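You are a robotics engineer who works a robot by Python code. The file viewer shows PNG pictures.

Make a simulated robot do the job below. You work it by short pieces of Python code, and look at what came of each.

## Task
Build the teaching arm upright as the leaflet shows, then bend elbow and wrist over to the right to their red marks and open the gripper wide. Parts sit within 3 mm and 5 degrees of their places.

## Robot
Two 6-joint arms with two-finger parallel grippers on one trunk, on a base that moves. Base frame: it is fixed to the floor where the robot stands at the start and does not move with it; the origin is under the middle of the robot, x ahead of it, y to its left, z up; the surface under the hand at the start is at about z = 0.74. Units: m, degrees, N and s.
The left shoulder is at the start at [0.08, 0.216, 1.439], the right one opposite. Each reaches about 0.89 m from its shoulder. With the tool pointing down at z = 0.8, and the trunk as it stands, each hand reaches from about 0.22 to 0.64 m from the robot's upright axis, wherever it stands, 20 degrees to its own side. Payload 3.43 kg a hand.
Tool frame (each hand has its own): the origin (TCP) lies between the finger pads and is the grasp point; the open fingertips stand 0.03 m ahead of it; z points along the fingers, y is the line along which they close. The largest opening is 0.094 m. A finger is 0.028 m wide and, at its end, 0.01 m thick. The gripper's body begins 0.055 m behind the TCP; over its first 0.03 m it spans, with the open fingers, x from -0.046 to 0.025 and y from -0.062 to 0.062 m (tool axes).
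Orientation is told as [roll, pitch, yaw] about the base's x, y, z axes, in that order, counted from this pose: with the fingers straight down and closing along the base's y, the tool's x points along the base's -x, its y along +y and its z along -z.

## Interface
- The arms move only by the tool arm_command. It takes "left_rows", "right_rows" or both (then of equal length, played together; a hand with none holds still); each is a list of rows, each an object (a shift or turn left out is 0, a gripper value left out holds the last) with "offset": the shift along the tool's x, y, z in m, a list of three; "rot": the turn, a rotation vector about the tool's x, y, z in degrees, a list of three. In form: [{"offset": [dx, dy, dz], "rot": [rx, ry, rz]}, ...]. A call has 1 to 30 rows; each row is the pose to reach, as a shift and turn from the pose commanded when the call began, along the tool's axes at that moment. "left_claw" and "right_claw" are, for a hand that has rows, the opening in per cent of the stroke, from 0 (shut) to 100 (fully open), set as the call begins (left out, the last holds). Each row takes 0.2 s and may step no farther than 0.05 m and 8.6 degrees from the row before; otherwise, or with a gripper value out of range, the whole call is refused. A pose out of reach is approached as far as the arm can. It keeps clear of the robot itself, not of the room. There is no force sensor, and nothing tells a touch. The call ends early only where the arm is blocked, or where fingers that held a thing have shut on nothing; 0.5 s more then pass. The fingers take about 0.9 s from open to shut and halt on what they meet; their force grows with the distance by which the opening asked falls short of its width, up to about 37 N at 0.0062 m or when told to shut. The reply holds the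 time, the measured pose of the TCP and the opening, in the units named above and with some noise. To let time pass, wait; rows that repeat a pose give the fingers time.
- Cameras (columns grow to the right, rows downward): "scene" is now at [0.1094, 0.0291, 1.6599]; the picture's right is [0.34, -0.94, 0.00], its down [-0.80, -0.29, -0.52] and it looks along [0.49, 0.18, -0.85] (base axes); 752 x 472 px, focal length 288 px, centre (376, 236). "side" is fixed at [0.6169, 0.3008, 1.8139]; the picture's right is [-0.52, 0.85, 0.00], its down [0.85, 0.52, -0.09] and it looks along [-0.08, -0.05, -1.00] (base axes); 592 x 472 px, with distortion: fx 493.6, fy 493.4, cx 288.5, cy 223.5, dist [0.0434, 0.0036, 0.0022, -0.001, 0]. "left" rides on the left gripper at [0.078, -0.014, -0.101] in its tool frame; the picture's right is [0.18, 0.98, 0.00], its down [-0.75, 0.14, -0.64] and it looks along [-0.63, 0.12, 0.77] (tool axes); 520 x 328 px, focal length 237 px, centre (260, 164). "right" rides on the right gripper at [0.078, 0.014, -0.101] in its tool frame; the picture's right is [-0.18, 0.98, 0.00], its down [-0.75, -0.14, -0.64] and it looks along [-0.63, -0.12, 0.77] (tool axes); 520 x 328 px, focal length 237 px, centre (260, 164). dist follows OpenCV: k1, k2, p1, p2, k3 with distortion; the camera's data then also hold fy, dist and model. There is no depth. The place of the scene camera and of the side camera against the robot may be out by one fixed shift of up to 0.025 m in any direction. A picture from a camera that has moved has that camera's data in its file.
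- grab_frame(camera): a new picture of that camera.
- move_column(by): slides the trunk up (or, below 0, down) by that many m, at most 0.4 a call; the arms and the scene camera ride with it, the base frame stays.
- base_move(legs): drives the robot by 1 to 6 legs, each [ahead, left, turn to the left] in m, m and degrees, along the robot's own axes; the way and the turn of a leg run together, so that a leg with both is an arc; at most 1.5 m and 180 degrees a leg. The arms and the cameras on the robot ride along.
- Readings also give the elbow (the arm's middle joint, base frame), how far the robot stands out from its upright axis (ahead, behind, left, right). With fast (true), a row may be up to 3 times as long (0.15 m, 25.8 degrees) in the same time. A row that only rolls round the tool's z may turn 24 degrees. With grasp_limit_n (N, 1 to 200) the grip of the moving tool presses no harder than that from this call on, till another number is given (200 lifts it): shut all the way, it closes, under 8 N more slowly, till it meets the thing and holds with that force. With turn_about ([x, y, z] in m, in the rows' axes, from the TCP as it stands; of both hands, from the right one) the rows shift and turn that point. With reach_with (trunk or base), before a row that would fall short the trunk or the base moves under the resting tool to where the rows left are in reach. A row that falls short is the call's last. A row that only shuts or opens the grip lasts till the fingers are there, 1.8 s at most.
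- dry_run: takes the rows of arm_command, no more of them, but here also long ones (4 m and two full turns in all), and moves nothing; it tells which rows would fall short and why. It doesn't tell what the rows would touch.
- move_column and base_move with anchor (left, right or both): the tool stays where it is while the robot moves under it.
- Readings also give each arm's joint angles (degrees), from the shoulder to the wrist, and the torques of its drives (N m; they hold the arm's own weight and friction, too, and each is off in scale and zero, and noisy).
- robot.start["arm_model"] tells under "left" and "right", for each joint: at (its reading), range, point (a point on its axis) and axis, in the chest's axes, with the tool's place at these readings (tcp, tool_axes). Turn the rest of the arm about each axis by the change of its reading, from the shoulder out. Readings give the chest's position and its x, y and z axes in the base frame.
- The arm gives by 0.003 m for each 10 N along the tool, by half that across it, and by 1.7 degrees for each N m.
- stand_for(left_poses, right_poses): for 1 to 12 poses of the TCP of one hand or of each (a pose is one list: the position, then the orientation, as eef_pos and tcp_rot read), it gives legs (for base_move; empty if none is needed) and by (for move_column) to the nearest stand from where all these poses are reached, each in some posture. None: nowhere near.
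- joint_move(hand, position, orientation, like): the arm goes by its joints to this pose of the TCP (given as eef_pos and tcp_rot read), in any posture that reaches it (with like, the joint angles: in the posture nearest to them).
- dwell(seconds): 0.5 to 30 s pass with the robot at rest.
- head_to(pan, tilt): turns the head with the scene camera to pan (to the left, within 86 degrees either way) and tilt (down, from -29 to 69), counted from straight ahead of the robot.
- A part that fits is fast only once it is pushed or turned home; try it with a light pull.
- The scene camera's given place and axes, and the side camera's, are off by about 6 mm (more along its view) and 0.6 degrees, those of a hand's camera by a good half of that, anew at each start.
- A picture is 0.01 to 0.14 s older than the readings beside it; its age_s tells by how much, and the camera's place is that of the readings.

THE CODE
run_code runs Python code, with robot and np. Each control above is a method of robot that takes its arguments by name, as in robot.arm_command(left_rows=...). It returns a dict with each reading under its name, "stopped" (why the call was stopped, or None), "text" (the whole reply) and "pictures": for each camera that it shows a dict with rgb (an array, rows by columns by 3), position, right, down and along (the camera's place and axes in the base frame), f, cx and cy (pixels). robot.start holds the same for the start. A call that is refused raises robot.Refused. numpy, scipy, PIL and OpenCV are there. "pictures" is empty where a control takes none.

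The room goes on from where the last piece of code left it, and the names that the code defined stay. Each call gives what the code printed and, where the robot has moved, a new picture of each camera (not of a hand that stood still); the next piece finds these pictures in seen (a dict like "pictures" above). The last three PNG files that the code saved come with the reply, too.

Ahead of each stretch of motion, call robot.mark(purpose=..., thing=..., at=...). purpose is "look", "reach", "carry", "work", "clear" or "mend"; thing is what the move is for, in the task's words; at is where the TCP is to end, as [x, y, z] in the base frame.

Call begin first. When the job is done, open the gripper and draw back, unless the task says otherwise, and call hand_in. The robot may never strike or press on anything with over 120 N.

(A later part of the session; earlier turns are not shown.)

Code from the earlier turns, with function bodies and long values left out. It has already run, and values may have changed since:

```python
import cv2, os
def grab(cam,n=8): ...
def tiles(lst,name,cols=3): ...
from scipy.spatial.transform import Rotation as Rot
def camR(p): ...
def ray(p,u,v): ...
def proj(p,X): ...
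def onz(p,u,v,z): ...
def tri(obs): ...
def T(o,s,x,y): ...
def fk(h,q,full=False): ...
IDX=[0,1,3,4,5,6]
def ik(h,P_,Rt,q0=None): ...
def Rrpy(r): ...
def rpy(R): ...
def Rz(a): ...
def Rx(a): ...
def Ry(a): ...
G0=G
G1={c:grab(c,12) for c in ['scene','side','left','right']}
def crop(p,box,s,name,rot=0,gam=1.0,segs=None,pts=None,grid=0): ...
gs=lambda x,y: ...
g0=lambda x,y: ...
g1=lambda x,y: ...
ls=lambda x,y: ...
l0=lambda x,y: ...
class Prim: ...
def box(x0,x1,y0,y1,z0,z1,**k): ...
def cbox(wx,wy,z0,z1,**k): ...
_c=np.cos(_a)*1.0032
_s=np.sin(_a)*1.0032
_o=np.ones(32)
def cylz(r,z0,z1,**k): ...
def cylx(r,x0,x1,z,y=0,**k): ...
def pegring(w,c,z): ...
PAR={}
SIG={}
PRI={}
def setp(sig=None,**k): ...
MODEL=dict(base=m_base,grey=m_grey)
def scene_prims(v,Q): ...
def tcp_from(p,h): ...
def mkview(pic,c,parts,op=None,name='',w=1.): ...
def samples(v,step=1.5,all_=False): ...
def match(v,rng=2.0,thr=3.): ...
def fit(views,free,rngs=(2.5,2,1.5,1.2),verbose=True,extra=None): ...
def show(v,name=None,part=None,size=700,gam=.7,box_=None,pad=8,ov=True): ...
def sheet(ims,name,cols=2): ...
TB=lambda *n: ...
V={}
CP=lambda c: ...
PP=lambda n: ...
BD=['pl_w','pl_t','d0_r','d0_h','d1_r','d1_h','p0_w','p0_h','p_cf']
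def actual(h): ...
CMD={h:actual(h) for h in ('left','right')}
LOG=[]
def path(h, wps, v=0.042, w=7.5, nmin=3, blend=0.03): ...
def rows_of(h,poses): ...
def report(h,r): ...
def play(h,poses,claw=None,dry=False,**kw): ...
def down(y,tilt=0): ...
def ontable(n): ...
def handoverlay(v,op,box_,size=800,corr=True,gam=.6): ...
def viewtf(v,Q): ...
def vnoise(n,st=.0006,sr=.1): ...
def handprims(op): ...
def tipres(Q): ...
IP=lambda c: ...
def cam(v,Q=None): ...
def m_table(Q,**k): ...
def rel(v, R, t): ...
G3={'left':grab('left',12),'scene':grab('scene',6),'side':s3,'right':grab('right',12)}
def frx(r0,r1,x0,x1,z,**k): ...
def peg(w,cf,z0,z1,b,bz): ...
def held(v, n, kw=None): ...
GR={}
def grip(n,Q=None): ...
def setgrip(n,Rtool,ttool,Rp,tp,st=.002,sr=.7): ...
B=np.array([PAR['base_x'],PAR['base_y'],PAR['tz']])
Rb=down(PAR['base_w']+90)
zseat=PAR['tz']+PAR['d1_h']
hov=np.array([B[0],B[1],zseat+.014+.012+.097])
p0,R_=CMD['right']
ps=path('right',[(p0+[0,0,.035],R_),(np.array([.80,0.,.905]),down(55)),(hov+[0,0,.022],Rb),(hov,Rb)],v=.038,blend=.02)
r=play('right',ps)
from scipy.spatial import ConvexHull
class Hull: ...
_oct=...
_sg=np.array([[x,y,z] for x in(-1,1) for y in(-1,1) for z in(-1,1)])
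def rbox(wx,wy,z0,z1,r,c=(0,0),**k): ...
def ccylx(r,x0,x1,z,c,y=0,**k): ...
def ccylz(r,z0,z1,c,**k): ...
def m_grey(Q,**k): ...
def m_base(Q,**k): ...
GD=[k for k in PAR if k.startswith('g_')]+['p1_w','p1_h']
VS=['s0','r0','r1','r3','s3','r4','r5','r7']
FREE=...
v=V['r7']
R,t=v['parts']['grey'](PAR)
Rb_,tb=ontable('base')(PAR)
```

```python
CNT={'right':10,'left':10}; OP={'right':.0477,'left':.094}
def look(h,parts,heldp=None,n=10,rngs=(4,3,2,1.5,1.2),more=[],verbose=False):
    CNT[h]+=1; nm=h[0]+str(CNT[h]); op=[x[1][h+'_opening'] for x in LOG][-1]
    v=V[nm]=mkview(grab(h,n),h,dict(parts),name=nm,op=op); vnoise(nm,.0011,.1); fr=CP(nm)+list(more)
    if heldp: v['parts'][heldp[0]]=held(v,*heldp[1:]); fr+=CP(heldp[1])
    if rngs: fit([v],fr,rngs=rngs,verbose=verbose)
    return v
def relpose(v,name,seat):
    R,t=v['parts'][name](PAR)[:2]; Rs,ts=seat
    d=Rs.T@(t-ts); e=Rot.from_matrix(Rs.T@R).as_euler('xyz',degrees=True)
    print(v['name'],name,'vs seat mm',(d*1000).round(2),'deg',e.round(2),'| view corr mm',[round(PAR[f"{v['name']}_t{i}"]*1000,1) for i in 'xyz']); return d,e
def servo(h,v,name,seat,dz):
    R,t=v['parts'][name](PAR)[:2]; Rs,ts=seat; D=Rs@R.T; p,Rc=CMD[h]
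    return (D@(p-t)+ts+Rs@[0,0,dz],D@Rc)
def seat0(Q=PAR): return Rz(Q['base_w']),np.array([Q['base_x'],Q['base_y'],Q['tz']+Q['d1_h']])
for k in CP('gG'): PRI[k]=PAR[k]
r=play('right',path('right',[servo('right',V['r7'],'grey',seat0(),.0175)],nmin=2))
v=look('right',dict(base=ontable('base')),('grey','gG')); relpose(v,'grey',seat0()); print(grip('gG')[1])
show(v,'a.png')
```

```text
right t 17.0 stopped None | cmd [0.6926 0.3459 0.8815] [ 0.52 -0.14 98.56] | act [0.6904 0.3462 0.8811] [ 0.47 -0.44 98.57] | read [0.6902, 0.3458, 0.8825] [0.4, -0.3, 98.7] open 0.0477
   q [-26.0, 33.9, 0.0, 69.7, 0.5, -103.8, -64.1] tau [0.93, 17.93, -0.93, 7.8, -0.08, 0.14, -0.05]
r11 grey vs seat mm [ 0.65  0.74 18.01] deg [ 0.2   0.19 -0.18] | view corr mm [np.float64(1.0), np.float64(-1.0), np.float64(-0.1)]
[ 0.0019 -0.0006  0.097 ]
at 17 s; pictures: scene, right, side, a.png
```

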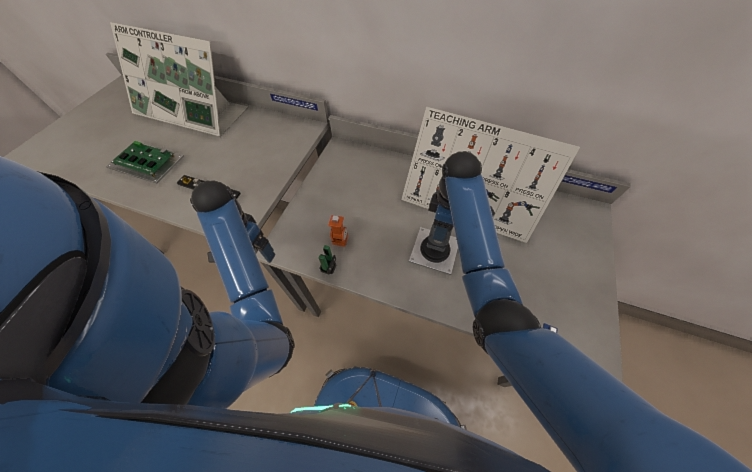

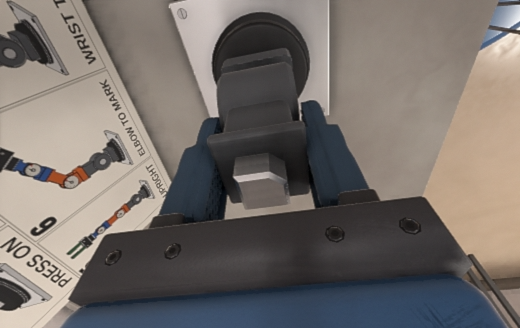

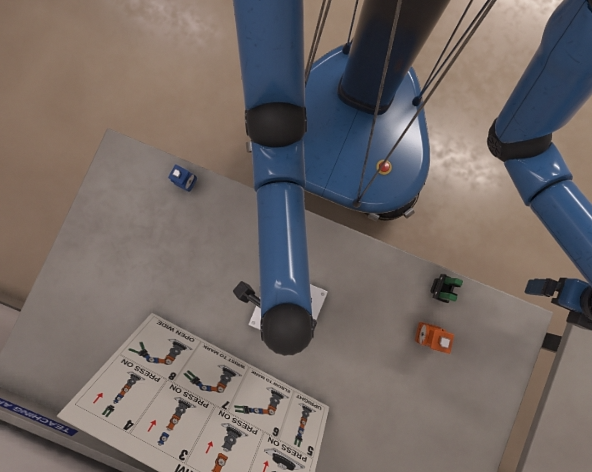

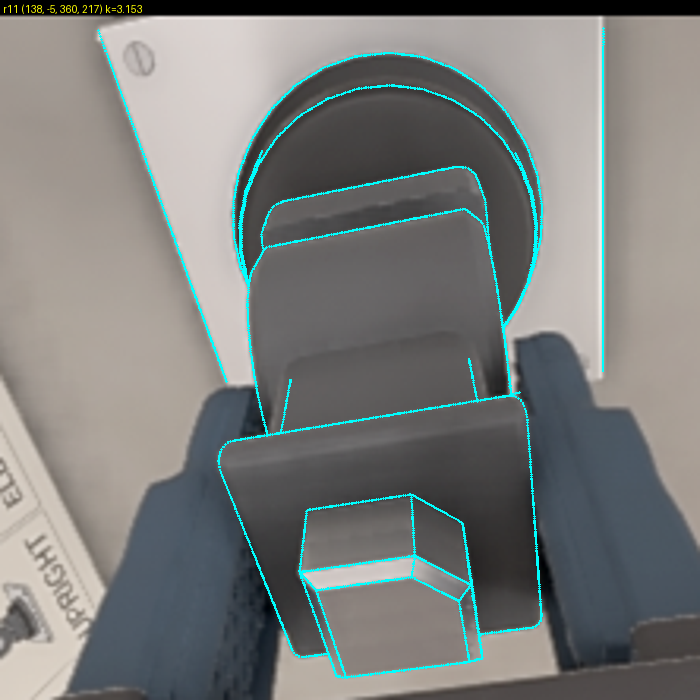

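```python
def force(h,r,ref):
    q=r[h+'_joint angles']; P_,Rt,pts,axs=fk(h,q,True); d=(np.array(r[h+'_joint torques'])-ref)[IDX]
    J=np.cross(axs,P_-pts)[IDX]; w=1/np.array([.6,.5,.4,.08,.1,.06])
    F=-np.linalg.lstsq(J*w[:,None],d*w,rcond=None)[0]; print('   force on tool (ahead,left,up)',F.round(1),'dtau',d.round(2)); return F
ref=np.mean([x[1]['right_joint torques'] for x in LOG[-2:]],0)
robot.mark(purpose='work',thing='press the grey shoulder part onto the base peg',at=[B[0],B[1],zseat+.097])
r=play('right',path('right',[servo('right',v,'grey',seat0(),.012),servo('right',v,'grey',seat0(),-.002)],v=.005,blend=.001)); force('right',r,ref)
v=look('right',dict(base=ontable('base')),('grey','gG')); relpose(v,'grey',seat0()); print(grip('gG')[1])
show(v,'a.png')
```

```text
right t 18.7 stopped None | cmd [0.6917 0.3454 0.8614] [ 0.33  0.06 98.74] | act [0.6907 0.3462 0.8653] [ 0.29 -0.13 98.42] | read [0.6895, 0.3463, 0.865] [0.3, 0.0, 98.6] open 0.0477
   q [-26.1, 33.7, 0.0, 66.8, 0.3, -100.8, -64.0] tau [-0.02, 15.88, -0.09, 6.04, 0.19, 0.13, 0.04]
   force on tool (ahead,left,up) [-0.1 -1.1  5. ] dtau [-0.38 -2.01 -2.    0.19  0.1   0.06]
r12 grey vs seat mm [0.2  0.01 0.65] deg [-0.09  0.04 -0.27] | view corr mm [np.float64(0.0), np.float64(-1.4), np.float64(-1.8)]
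[ 0.0019 -0.0006  0.097 ]
at 19 s; pictures: scene, right, side, a.png
```

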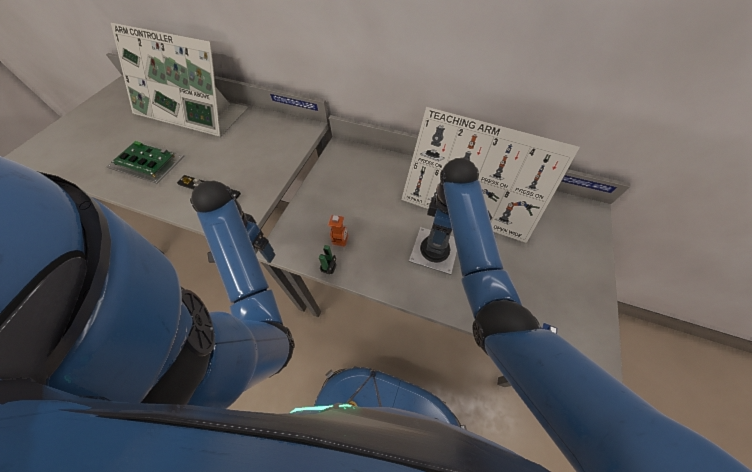

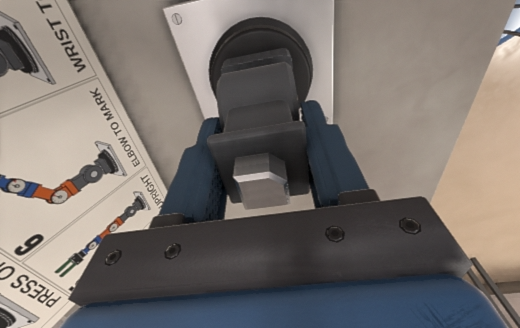

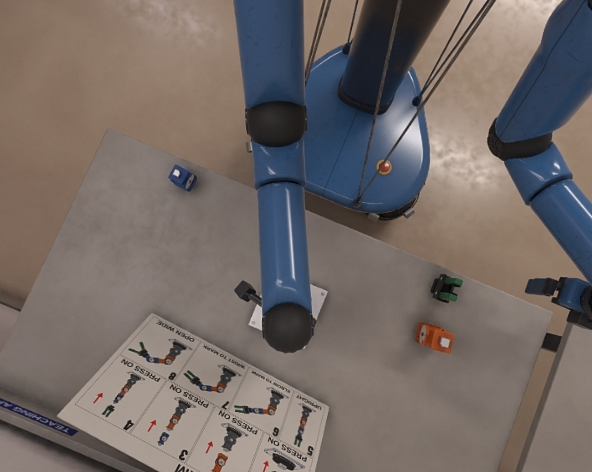

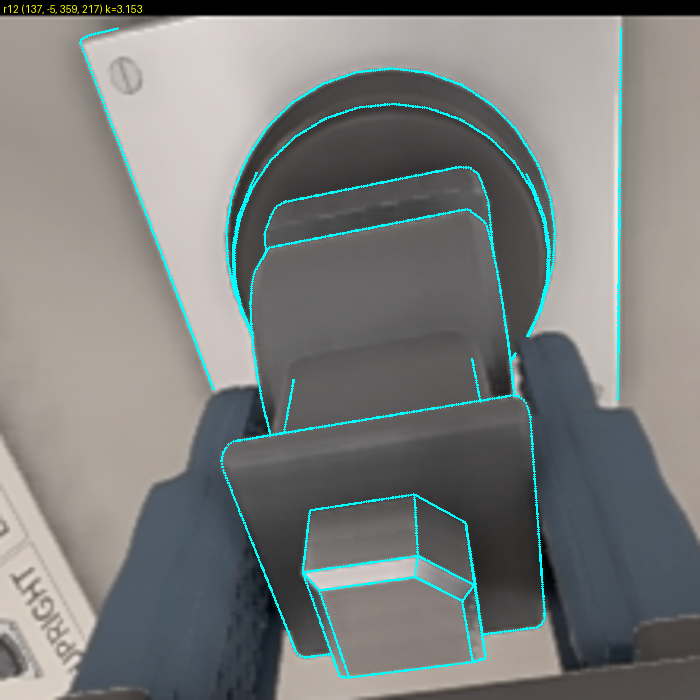

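```python
p,Rc=CMD['right']
r=play('right',path('right',[(p+[0,0,-.007],Rc)],v=.004)); force('right',r,ref)
v=look('right',dict(base=ontable('base')),('grey','gG')); relpose(v,'grey',seat0()); print(grip('gG')[1])
```

```text
right t 19.9 stopped None | cmd [0.6917 0.3454 0.8544] [ 0.33  0.06 98.74] | act [0.6896 0.3469 0.8634] [ 0.34  0.01 98.64] | read [0.69, 0.3468, 0.8626] [0.3, 0.1, 98.6] open 0.0477
   q [-26.2, 34.0, 0.0, 65.9, 0.2, -100.4, -64.0] tau [1.34, 12.28, 0.27, 4.42, -0.4, 1.61, -0.08]
   force on tool (ahead,left,up) [-7.6 -1.6 16.3] dtau [ 0.98 -5.61 -3.62 -0.4   1.58 -0.06]
r13 grey vs seat mm [ 0.    0.04 -0.3 ] deg [-0.31  0.01 -0.14] | view corr mm [np.float64(0.9), np.float64(-1.6), np.float64(-0.8)]
[ 0.002  -0.0007  0.097 ]
at 20 s; pictures: scene, side
```

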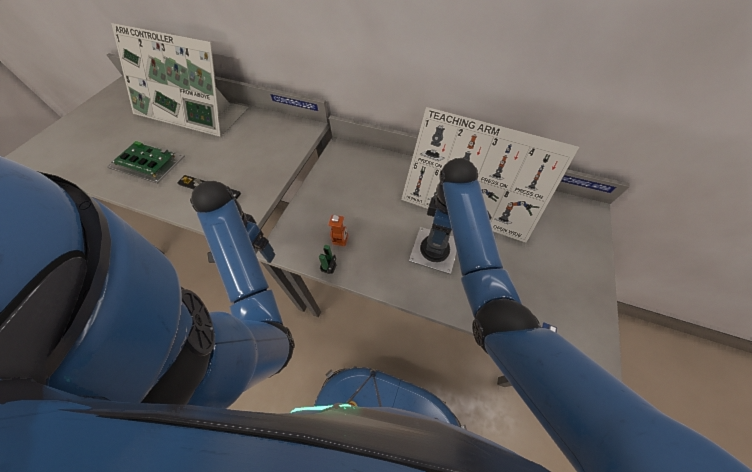

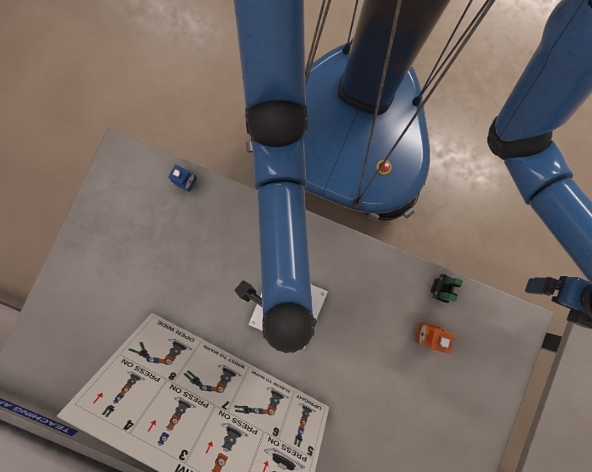

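```python
robot.mark(purpose='work',thing='try the grey shoulder part with a light pull',at=[B[0],B[1],0.864])
r=play('right',path('right',[(np.array([p[0],p[1],.8667]),Rc)],v=.008)); force('right',r,ref)
v=look('right',dict(base=ontable('base')),('grey','gG')); relpose(v,'grey',seat0()); print(grip('gG')[1])
```

```text
right t 20.9 stopped None | cmd [0.6917 0.3454 0.8667] [ 0.33  0.06 98.74] | act [0.6895 0.3468 0.8634] [ 0.33 -0.01 98.64] | read [0.6899, 0.3468, 0.8626] [0.3, 0.1, 98.6] open 0.0477
   q [-26.2, 33.3, 0.0, 67.5, 0.2, -101.1, -64.0] tau [2.39, 20.77, -0.01, 9.64, -0.67, -0.42, 0.0]
   force on tool (ahead,left,up) [ 0.4  4.  -6.8] dtau [ 2.03  2.88  1.6  -0.67 -0.45  0.02]
r14 grey vs seat mm [ 0.03  0.05 -0.29] deg [-0.28 -0.01 -0.12] | view corr mm [np.float64(0.9), np.float64(-1.6), np.float64(-0.9)]
[ 0.002  -0.0008  0.097 ]
at 21 s; pictures: scene, side
```

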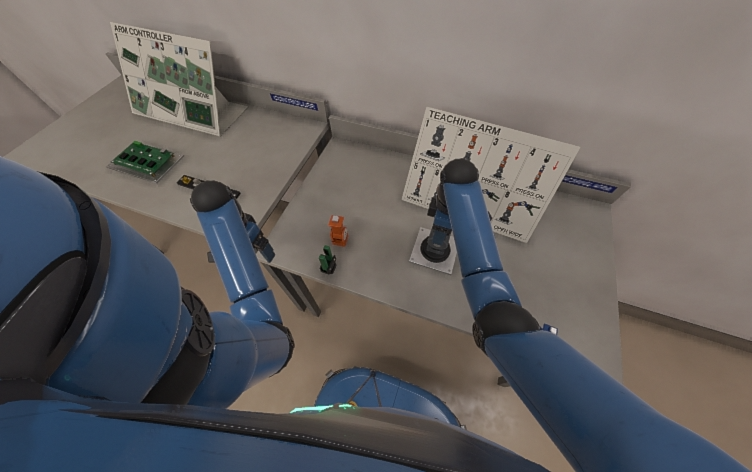

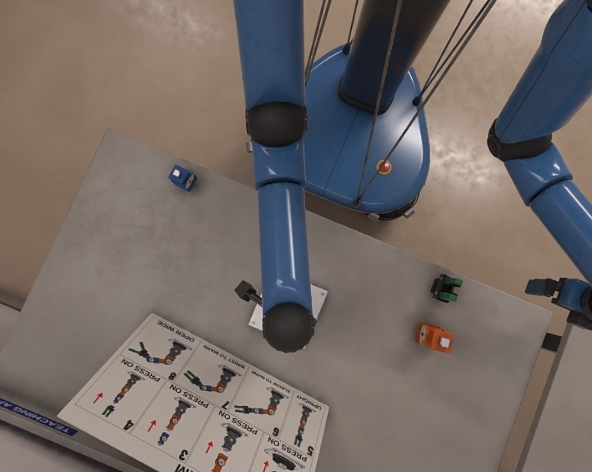

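```python
robot.mark(purpose='clear',thing='grey shoulder part of the teaching arm',at=[B[0],B[1],1.04])
r=play('right',[(np.array([p[0],p[1],.8640]),Rc)],claw=85)
print(r['right_opening'])
assert r['right_opening']>.06
r=robot.move_column(by=0.175); print(r['text'])
CMD['right']=(CMD['right'][0]+[0,0,.175],CMD['right'][1]); CMD['left']=(np.array([.3980,.7697,.9717+.065]),down(8.47))
report('right',r); report('left',r)
G4={c:grab(c,10) for c in ['scene','side','left','right']}
```

```text
right t 22.7 stopped None | cmd [0.6917 0.3454 0.864 ] [ 0.33  0.06 98.74] | act [0.6897 0.3446 0.8632] [ 0.26 -0.02 98.66] | read [0.6889, 0.3441, 0.863] [0.4, 0.0, 98.9] open 0.0798
   q [-26.1, 33.4, 0.0, 67.1, 0.1, -100.9, -64.3] tau [0.12, 17.14, -0.4, 7.52, 0.07, 0.09, -0.02]
0.0798
time_s: 25.4
left_eef_pos: [0.3977, 0.7684, 1.0354]
left_tcp_rot: [-0.1, 0.0, 8.4]
left_opening: 0.094
left_joint angles: [45.9, 6.0, 0.0, 107.8, 0.0, -113.8, -45.9]
left_joint torques: [-0.13, 10.18, -0.49, 6.67, 0.01, -0.04, 0.04]
left_elbow: [0.2197, 0.5194, 1.1471]
right_eef_pos: [0.6895, 0.3449, 1.0385]
right_tcp_rot: [0.4, 0.0, 98.9]
right_opening: 0.0798
right_joint angles: [-26.1, 33.5, 0.0, 66.9, 0.1, -100.7, -64.3]
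right_joint torques: [-0.46, 17.57, -0.43, 7.87, -0.04, -0.12, 0.08]
right_elbow: [0.4289, 0.1649, 1.2241]
trunk travel left (down, up): [-0.836, 0.004]
robot x, y, heading: [0.1294, 0.2361, 8.5]
stands out: [0.628, 0.41, 0.551, 0.356]
chest position: [0.1279, 0.2359, 1.5045]
chest axes: [[0.9893, 0.1456, -0.0003], [-0.1456, 0.9893, -0.0001], [0.0003, 0.0002, 1.0]]
head pan, tilt: [20.1, 58.7]
right t 25.4 stopped None | cmd [0.6917 0.3454 1.039 ] [ 0.33  0.06 98.74] | act [0.6913 0.345  1.0377] [ 0.46 -0.1  98.76] | read [0.6895, 0.3449, 1.0385] [0.4, 0.0, 98.9] open 0.0798
   q [-26.1, 33.5, 0.0, 66.9, 0.1, -100.7, -64.3] tau [-0.46, 17.57, -0.43, 7.87, -0.04, -0.12, 0.08]
left t 25.4 stopped None | cmd [0.398  0.7697 1.0367] [0.   0.   8.47] | act [0.3974 0.7676 1.0345] [-0.02  0.01  8.38] | read [0.3977, 0.7684, 1.0354] [-0.1, 0.0, 8.4] open 0.094
   q [45.9, 6.0, 0.0, 107.8, 0.0, -113.8, -45.9] tau [-0.13, 10.18, -0.49, 6.67, 0.01, -0.04, 0.04]
at 25 s; pictures: scene, right, left, side
```

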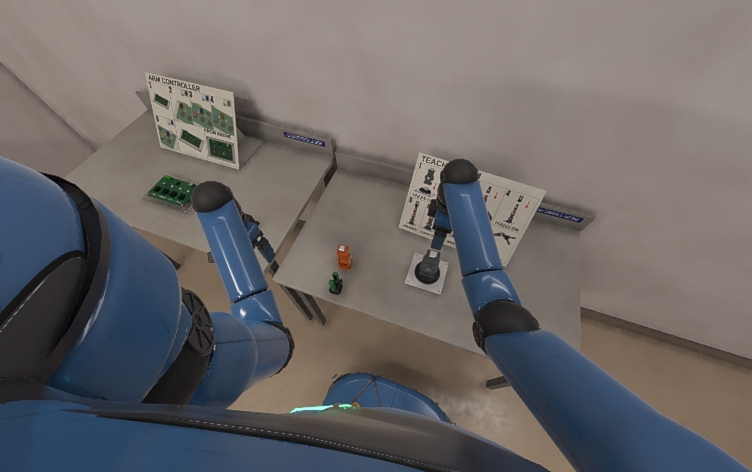

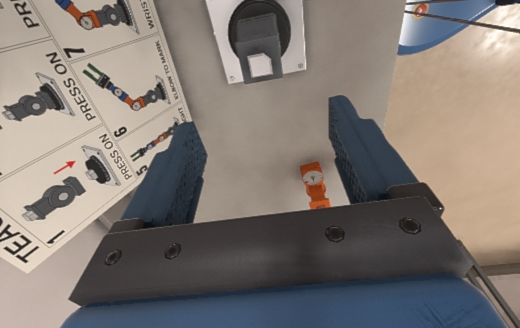

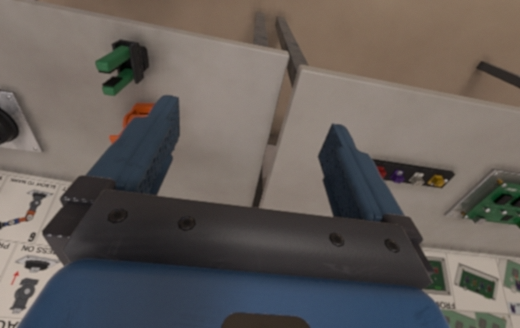

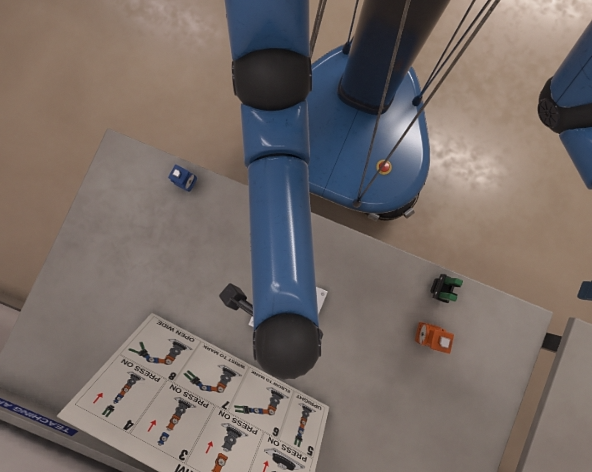

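```python
def m_joint(n,pg):
    def f(Q,ang=0,**k):
        g=lambda s:Q[n+'_'+s]; z=g('z'); co=g('co')/2; ci=g('ci')/2; r=g('r')
        L=[rbox(g('fw'),g('fw'),0,g('fh'),g('fr'),name='foot')]
        for s in (1,-1):
            x0,x1=sorted((s*ci,s*co))
            L+=[ccylx(r,x0,x1,z,.0008,name='cheek'),box(x0,x1,-g('cw')/2,g('cw')/2,g('fh')-.002,z,name='post',use=False)]
        L.append(cylx(g('dr'),-co-g('dt'),-co-g('dt')+1e-5,z,name='dial'))
        U=[ccylx(g('hr'),-g('nx')/2,g('nx')/2,z,.001,name='hub',use=False),rbox(g('nx'),g('ny'),z,g('h')-.001,.002,name='neck'),rbox(g('tw'),g('tw'),g('h')-g('tt'),g('h'),g('tr'),name='flange')]+peg(Q[pg+'_w'],Q['p_cf'],g('h'),g('h')+Q[pg+'_h'],Q['p_b'],Q['p_b'])
        R=Rx(ang); c=np.array([0,0,z])
        return L+[u.tf(R,c-R@c) for u in U]
    return f
MODEL['orange']=m_joint('o','p2'); MODEL['blue']=m_joint('b','p3')
setp(.003,o_fw=.0434,o_fh=.021,o_z=.048,o_co=.040,o_ci=.029,o_r=.022,o_dr=.019,o_nx=.026,o_ny=.026,o_h=.108,o_tw=.038,p2_w=.018)
setp(.003,b_fw=.038,b_fh=.02,b_z=.044,b_co=.034,b_ci=.024,b_r=.019,b_dr=.017,b_nx=.022,b_ny=.022,b_h=.078,b_tw=.032,p3_w=.014)
setp(.0007,o_fr=.004,o_tr=.0018,o_tt=.0055,o_dt=.0006,b_fr=.0035,b_tr=.0017,b_tt=.005,b_dt=.0006,p2_h=.0145,p3_h=.014,o_hr=.018,b_hr=.015,o_cw=.03,b_cw=.026)
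OD=[k for k in PAR if k.startswith('o_') and k not in('o_hr','o_cw')]+['p2_w','p2_h']; BLD=[k for k in PAR if k.startswith('b_') and k not in('b_hr','b_cw')]+['p3_w','p3_h']
V['r15']=mkview(G4['right'],'right',dict(base=ontable('base'),grey=seat0),name='r15',op=.08); vnoise('r15',.0011,.1)
fit([V['r15']],CP('r15'),rngs=(3,2,1.5))
cs=cam(V['s0']); cr=cam(V['r15'])
print('orange dial',tri([(cs,*T((411,314),12,715-576,822-576)),(cr,313.3,178)]),'peg',onz(cs,*T((411,314),12,980-576,915-576),.8595))
print('blue',tri([(cs,*T((158,154),12,1378-1152,226)),(cam(V['r0']),*T((206,46),9,846-576,406))]),tri([(cs,*T((158,154),12,1536-1152,333)),(cam(V['r0']),*T((206,46),9,982-576,262))]))
x=onz(cs,*T((411,314),12,980-576,915-576),.8595); setp(.01,orange_x=x[0],orange_y=x[1],blue_x=.572,blue_y=.011); setp(5,orange_w=108,blue_w=-89)
V['s0']['parts'].update(TB('orange','blue')); V['r0']['parts'].update(TB('blue')); V['r15']['parts'].update(TB('orange'))
V['s4']=mkview(G4['side'],'side',TB('orange','blue'),name='s4')
for k,g_ in (('l0',G0),('l1',G1),('l3',G3),('l4',G4)):
    V[k]=mkview(g_['left'],'left',TB('orange','table','base'),name=k); vnoise(k,.0011,.1)
V['l0']['pre']=True
sheet([show(V[k],size=600,part=p) for k,p in(('s4','orange'),('r15','orange'),('l3','orange'),('s4','blue'),('r0','blue'),('l4','base'))],'a.png',3)
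```

```text
r15_tx=-0.54(0.16); r15_ty=-1.37(0.21); r15_tz=-2.65(0.30); r15_rx=-0.00(0.05); r15_ry=-0.08(0.04); r15_rz=0.00(0.07)
[('r15', 609, 0.18)]
orange dial (array([0.5904, 0.5996, 0.7834]), [0.0004, 0.0004]) peg [0.5834 0.6193 0.8595]
blue (array([0.5728, 0.0116, 0.8305]), [0.0001, 0.0001]) (array([0.5724, 0.0307, 0.7829]), [0.0, 0.0])
Traceback (most recent call last):
  File "code28", line 30, in <module>
    sheet([show(V[k],size=600,part=p) for k,p in(('s4','orange'),('r15','orange'),('l3','orange'),('s4','blue'),('r0','blue'),('l4','base'))],'a.png',3)
           ~~~~^^^^^^^^^^^^^^^^^^^^^^
  File "code9", line 164, in show
    lo=u.min(0)-pad; hi=u.max(0)+pad; c=(lo+hi)/2; r=int(max(hi-lo)/2)+1; box_=(int(c[0])-r,int(c[1])-r,int(c[0])+r,int(c[1])+r)
       ~~~~~^^^
ValueError: zero-size array to reduction operation minimum which has no identity
at 25 s; pictures: none, as the robot has not moved
```

```python
for k in ('l0','l1','l3','l4'):
    V[k]['skip']={'orange.'+s for s in('foot','cheek','dial','neck','flange','pegtop')}
V['l4']['parts']['grey']=seat0
fit([V['s4'],V['r15'],V['r0']],PP('orange')+PP('blue'),rngs=(3,2,1.5))
fit([V['s4'],V['r15'],V['r0']],PP('orange')+PP('blue')+OD+BLD+CP('r15'),rngs=(2,2,1.5,1.2))
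fit([V[k] for k in('l0','l1','l3','l4')],CP('left')+sum([CP(k) for k in('l0','l1','l3','l4')],[]),rngs=(4,3,2,1.5),extra=tipres)
sheet([show(V[k],size=600,part=p) for k,p in(('s4','orange'),('r15','orange'),('s4','blue'),('r0','blue'))]+[show(V['l4'],box_=(0,0,320,320),size=600),show(V['r15'],size=600,part='orange',ov=False)],'a.png',3)
```

```text
orange_x=584.61(0.12); orange_y=619.34(0.13); orange_w=107.51(0.43); blue_x=573.63(0.10); blue_y=11.82(0.08); blue_w=-86.45(0.38)
[('s4', 393, 0.25), ('r15', 768, 0.25), ('r0', 1443, 0.12)]
orange_x=584.42(0.15); orange_y=619.81(0.27); orange_w=107.55(0.41); blue_x=573.27(0.14); blue_y=11.82(0.12); blue_w=-85.64(0.37); o_fw=42.98(0.45); o_fh=21.72(2.27); o_z=44.81(0.57); o_co=40.46(0.75); o_ci=27.86(1.06); o_r=20.56(0.27); o_dr=19.66(0.23); o_nx=25.81(2.95); o_ny=26.25(0.57); o_h=110.45(0.79); o_tw=36.71(0.37); o_fr=3.65(0.55); o_tr=1.80(0.55); o_tt=5.50(0.63); o_dt=0.24(0.33); p2_w=16.83(1.06); p2_h=14.55(0.66); b_fw=37.35(0.40); b_fh=21.93(2.23); b_z=41.95(0.75); b_co=35.13(0.44); b_ci=24.12(0.87); b_r=17.40(0.32); b_dr=16.98(0.36); b_nx=21.89(1.99); b_ny=21.93(2.56); b_h=80.21(0.56); b_tw=31.50(0.22); b_fr=3.72(0.59); b_tr=1.70(0.70); b_tt=4.85(0.61); b_dt=-0.07(0.25); p3_w=13.80(0.50); p3_h=13.67(0.54); r15_tx=-0.53(0.16); r15_ty=-1.64(0.19); r15_tz=-2.22(0.28); r15_rx=0.05(0.04); r15_ry=-0.07(0.04); r15_rz=0.06(0.04)
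[('s4', 378, 0.17), ('r15', 732, 0.18), ('r0', 1431, 0.08)]
left_tx=3.34(0.30); left_ty=-0.72(0.35); left_tz=1.06(0.34); left_rx=0.25(0.12); left_ry=0.05(0.09); left_rz=-0.22(0.05); l0_tx=1.24(0.48); l0_ty=-0.05(0.74); l0_tz=-0.59(0.66); l0_rx=-0.08(0.08); l0_ry=-0.05(0.09); l0_rz=0.07(0.06); l1_tx=-0.03(0.45); l1_ty=-2.12(0.59); l1_tz=0.72(0.76); l1_rx=-0.14(0.08); l1_ry=-0.03(0.09); l1_rz=-0.10(0.06); l3_tx=0.86(0.46); l3_ty=-2.88(0.50); l3_tz=-0.67(0.99); l3_rx=-0.07(0.09); l3_ry=-0.02(0.10); l3_rz=0.02(0.06); l4_tx=5.91(0.51); l4_ty=-0.52(0.65); l4_tz=-4.54(0.68); l4_rx=0.18(0.08); l4_ry=0.09(0.09); l4_rz=0.07(0.06)
[('l0', 504, 0.12), ('l1', 607, 0.13), ('l3', 727, 0.12), ('l4', 581, 0.13)]
at 25 s; pictures: a.png
```

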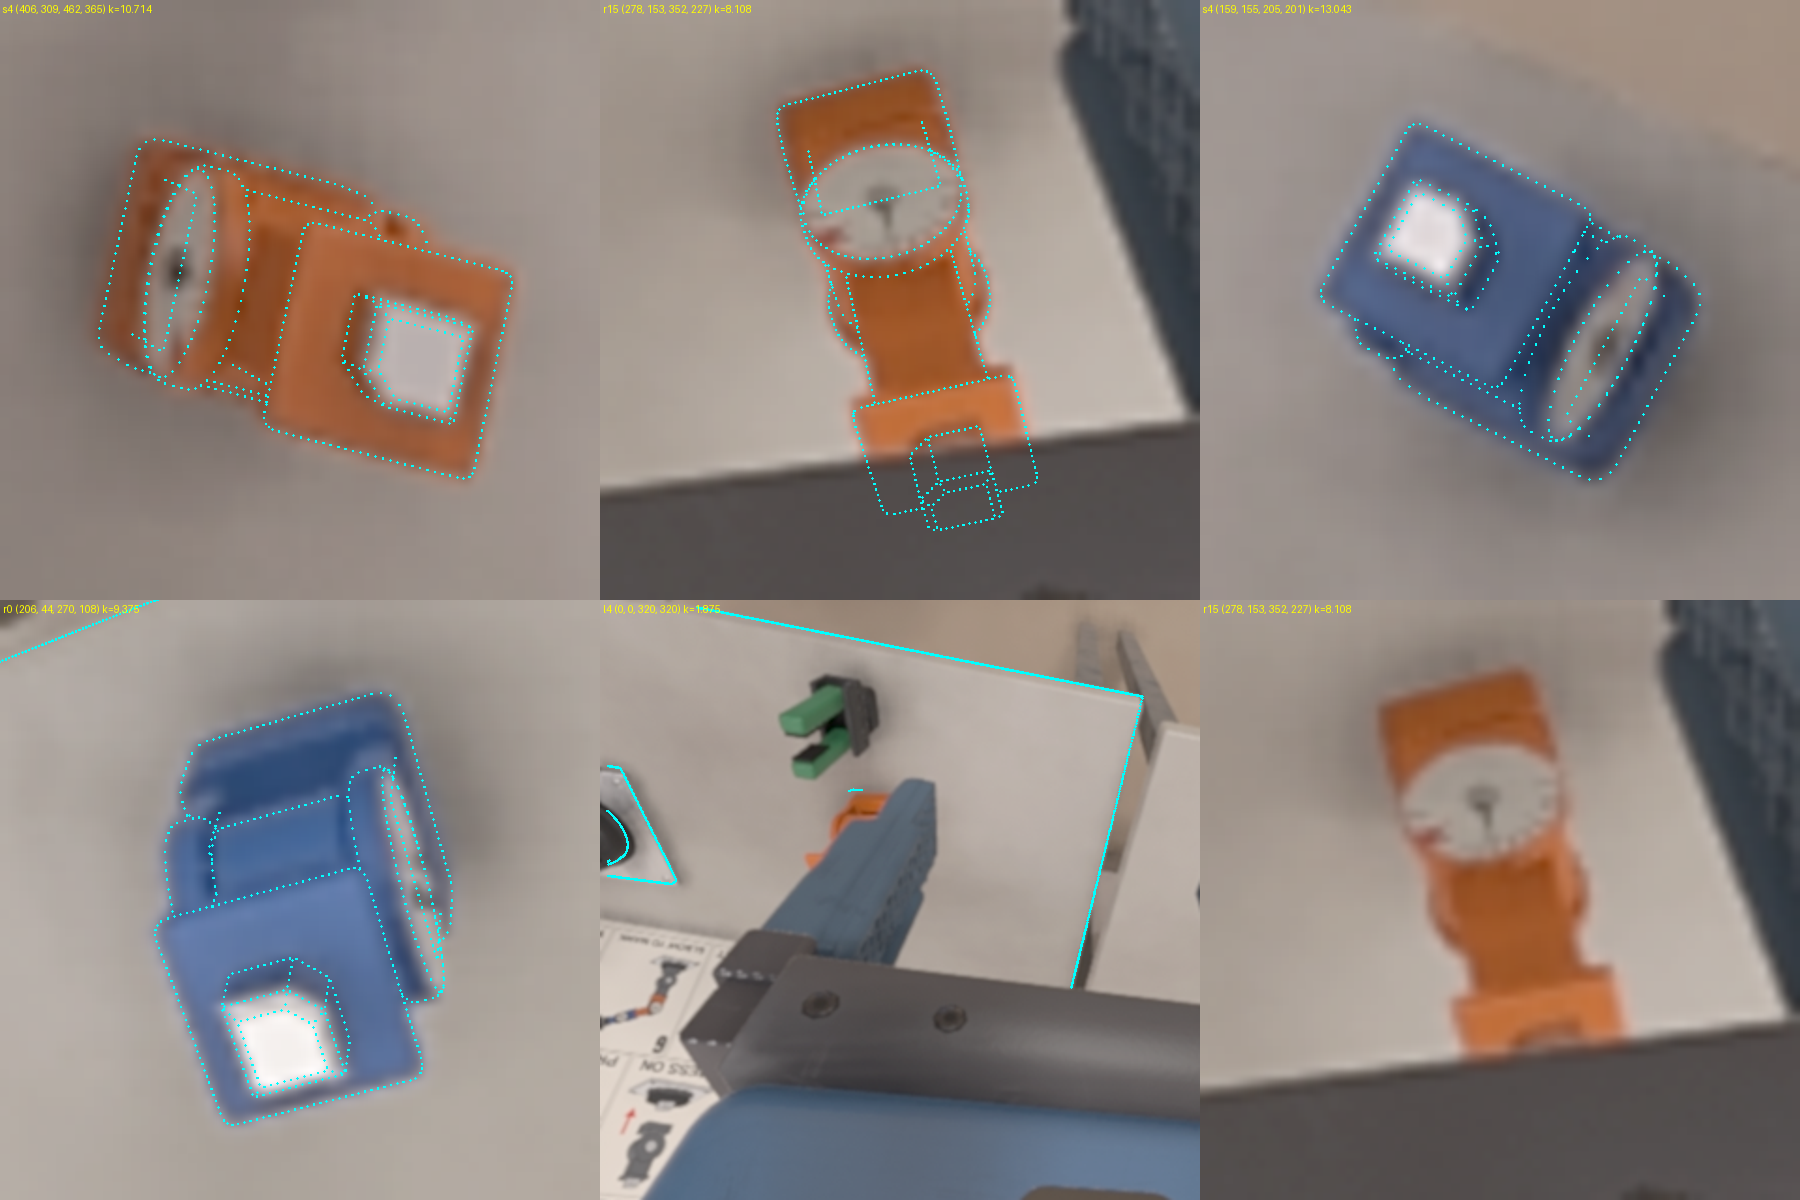

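```python
def handprims(op):
    L=[box(-.046,.0265,-.066,.066,-.14,-.0545,use=False)]
    for sg in (1,-1):
        L.append(box(-.016,.016,sg*(op/2-.0003),sg*(op/2+.022),-.056,.005,use=False))
        L.append(box(-.015,.015,sg*(op/2-.0003),sg*(op/2+.012),.005,.032,use=False))
    return L
_samples=samples
def samples(v,step=1.5,all_=False):
    occ=v['occ']; A,b=viewtf(v,PAR); v['occ']=[p.tf(A,b) for p in occ]
    try: return _samples(v,step,all_)
    finally: v['occ']=occ
def play2(wl,wr,cl=None,cr=None,dry=False,**kw):
    n=max(len(path('left',wl,**kw)),len(path('right',wr,**kw)))
    pl,pr=path('left',wl,nmin=n,**kw),path('right',wr,nmin=n,**kw)
    a=dict(left_rows=rows_of('left',pl),right_rows=rows_of('right',pr))
    if dry: print(n,robot.dry_run(**a)['text']); return
    if cl is not None: a['left_claw']=cl
    if cr is not None: a['right_claw']=cr
    r=robot.arm_command(**a); CMD['left']=pl[-1]; CMD['right']=pr[-1]
    if r['stopped']:
        print(r['text'])
        for h in CMD: CMD[h]=actual(h)
    report('left',r); report('right',r); return r
for k in CP('l4'): PAR[k]=0
oh=np.array([PAR['orange_x'],PAR['orange_y'],PAR['tz']+.18]); Ro=down(PAR['orange_w']-90)
bh=np.array([PAR['blue_x'],PAR['blue_y'],PAR['tz']+.16]); Rbl=down(PAR['blue_w']+90)
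wl=[(oh+[-.01,.008,.025],Ro),(oh,Ro)]; wr=[(bh+[.005,.01,.02],Rbl),(bh,Rbl)]
play2(wl,wr,dry=True)
robot.mark(purpose='reach',thing='orange elbow part of the teaching arm',at=[oh[0],oh[1],PAR['tz']+.077])
r=play2(wl,wr,cl=80)
vl=look('left',TB('orange'),rngs=None); vr=look('right',TB('blue'),rngs=None)
sheet([show(vl),show(vr)],'a.png')
```

```text
16 every row is in reach
left t 29.1 stopped None | cmd [0.5844 0.6198 0.9171] [ 0.    0.   17.55] | act [0.5849 0.6166 0.9182] [ 0.14  0.23 17.47] | read [0.5843, 0.6176, 0.9184] [0.1, 0.3, 17.3] open 0.0749
   q [12.6, 13.6, 0.0, 76.5, -0.1, -90.4, -3.7] tau [0.39, 11.84, -0.37, 6.9, 0.03, 0.11, 0.01]
right t 29.1 stopped None | cmd [0.5733 0.0118 0.8971] [0.   0.   4.36] | act [0.5718 0.0116 0.8956] [0.03 0.1  4.39] | read [0.57, 0.0125, 0.8956] [0.0, 0.1, 4.5] open 0.0798
   q [12.1, -3.1, 0.0, 92.8, 0.0, -89.7, -8.2] tau [-0.78, 8.17, -0.59, 7.4, -0.04, 0.1, 0.0]
at 29 s; pictures: scene, right, left, side, a.png
```

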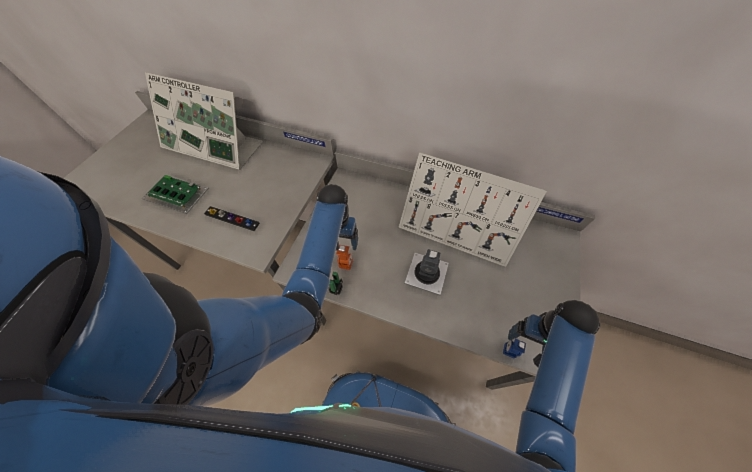

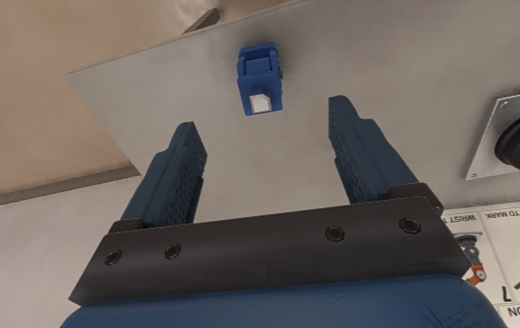

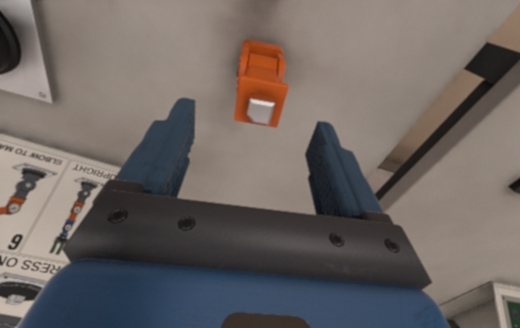

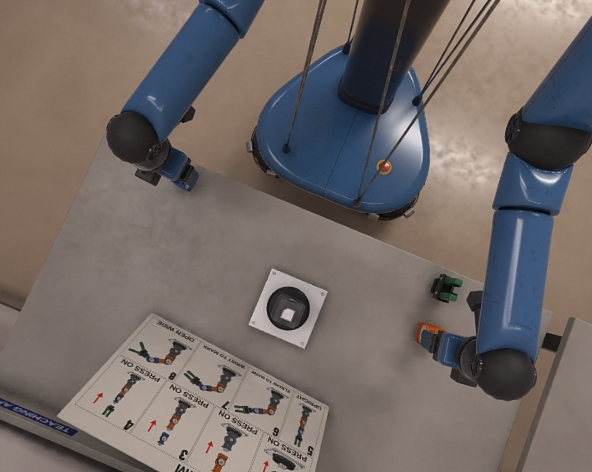

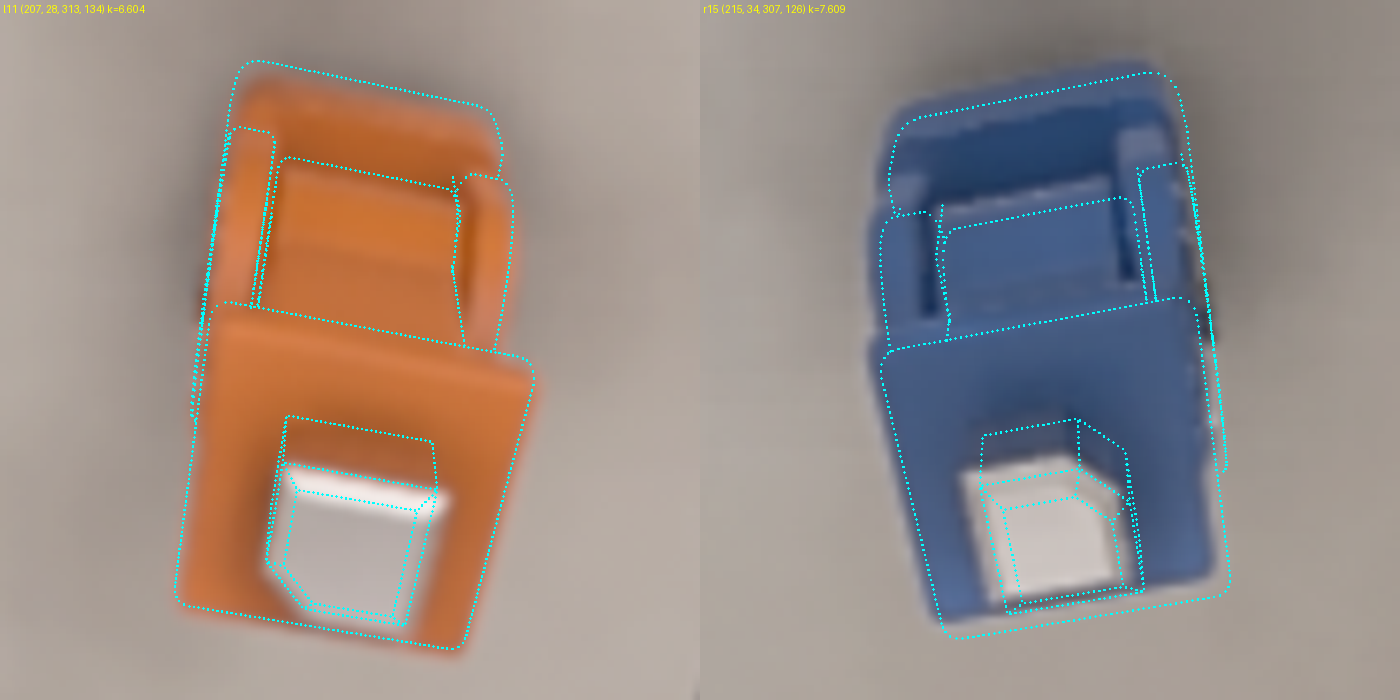

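```python
V['r8']=mkview(G4['right'],'right',dict(base=ontable('base'),grey=seat0,orange=ontable('orange')),name='r8',op=.08); vnoise('r8',.0013,.1)
fit([V['r8']],CP('r8'),rngs=(3,2,1.5),verbose=False)
V['s5']=mkview(grab('side',5),'side',dict(base=ontable('base'),grey=seat0),name='s5')
fit([vl],CP(vl['name']),rngs=(3,2,1.5),verbose=False); fit([vr],CP(vr['name']),rngs=(3,2,1.5),verbose=False)
vl['parts'].update(base=ontable('base'),grey=seat0); vr['parts'].update(base=ontable('base'),grey=seat0,table=ontable('table'))
setp(.001,p2_w=.018,o_dt=.0005,b_dt=.0005); SIG['o_dt']=SIG['b_dt']=.0002
fit([V['s4'],V['r8'],V['r0'],vl,vr],PP('orange')+PP('blue')+OD+BLD+CP('r8')+CP(vl['name'])+CP(vr['name'])+CP('left'),rngs=(3,2,2,1.5,1.2),extra=tipres)
def aim(h,v,Rt,tt):
    # command that brings the true tool (as fitted in view v) to the world pose Rt, tt
    A,b=viewtf(v,PAR); R,t=v['tcp']; R=A@R; t=A@t+b; p,Rc=CMD[h]
    return (tt+(p-t),Rt@R.T@Rc)
sheet([show(vl,part='orange',size=600),show(vl,part='base',size=600),show(vr,part='blue',size=600),show(vr,part='base',size=600)],'a.png')
g=aim('left',vl,down(PAR['orange_w']-90),ontable('orange')(PAR)[1]+[0,0,.078]); print(g[0],rpy(g[1]))
r=play('left',path('left',[g],v=.03))
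vl2=look('left',TB('orange'),verbose=True)
A,b=viewtf(vl2,PAR); R,t=vl2['tcp']; print('part in tool',(A@R).T@(ontable('orange')(PAR)[1]-(A@t+b)))
show(vl2,'b.png',size=800)
```

```text
orange_x=584.38(0.14); orange_y=619.87(0.20); orange_w=107.08(0.22); blue_x=573.19(0.13); blue_y=11.80(0.11); blue_w=-85.76(0.23); o_fw=43.01(0.31); o_fh=21.89(2.12); o_z=44.83(0.45); o_co=40.55(0.24); o_ci=28.82(0.41); o_r=20.53(0.21); o_dr=19.66(0.24); o_nx=29.49(0.85); o_ny=26.19(0.57); o_h=110.08(0.53); o_tw=36.73(0.20); o_fr=3.60(0.48); o_tr=2.11(0.31); o_tt=5.42(0.52); o_dt=0.31(0.13); p2_w=17.95(0.16); p2_h=14.71(0.33); b_fw=37.39(0.30); b_fh=22.67(1.88); b_z=42.36(0.55); b_co=34.91(0.22); b_ci=22.70(0.33); b_r=17.38(0.20); b_dr=16.98(0.35); b_nx=21.22(1.13); b_ny=22.01(2.59); b_h=80.20(0.45); b_tw=31.38(0.20); b_fr=3.80(0.48); b_tr=2.18(0.32); b_tt=4.79(0.57); b_dt=0.21(0.13); p3_w=14.15(0.14); p3_h=14.35(0.35); r8_tx=-0.52(0.16); r8_ty=-1.64(0.18); r8_tz=-2.30(0.28); r8_rx=0.05(0.04); r8_ry=-0.07(0.04); r8_rz=0.07(0.04); l11_tx=-0.30(0.40); l11_ty=-0.81(0.28); l11_tz=-0.47(0.53); l11_rx=-0.01(0.09); l11_ry=0.05(0.10); l11_rz=-0.04(0.09); r15_tx=1.31(0.18); r15_ty=1.39(0.14); r15_tz=0.57(0.25); r15_rx=-0.04(0.04); r15_ry=-0.00(0.07); r15_rz=0.03(0.03); left_tx=3.59(0.37); left_ty=0.16(0.41); left_tz=0.21(0.38); left_rx=0.52(0.15); left_ry=-0.02(0.12); left_rz=0.03(0.09)
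[('s4', 377, 0.19), ('r8', 726, 0.18), ('r0', 1428, 0.08), ('l11', 428, 0.18), ('r15', 488, 0.17)]
[0.5842 0.6239 0.8145] [-0.1387 -0.2769 17.2109]
left t 30.8 stopped None | cmd [0.5842 0.6239 0.8145] [-0.14 -0.28 17.21] | act [0.5847 0.6199 0.8146] [-0.2  -0.29 17.35] | read [0.5841, 0.6208, 0.8147] [-0.3, -0.2, 17.3] open 0.0749
   q [13.2, 20.3, 0.0, 47.0, 0.3, -67.1, -4.4] tau [-0.41, 12.79, -0.32, 5.95, 0.0, -0.04, 0.06]
l12_tx=0.44(0.09); l12_ty=-1.69(0.05); l12_tz=1.05(0.14); l12_rx=-0.13(0.06); l12_ry=0.25(0.06); l12_rz=0.02(0.09)
[('l12', 324, 0.33)]
part in tool [0.0003 0.0022 0.0784]
at 31 s; pictures: scene, left, side, a.png, b.png
```

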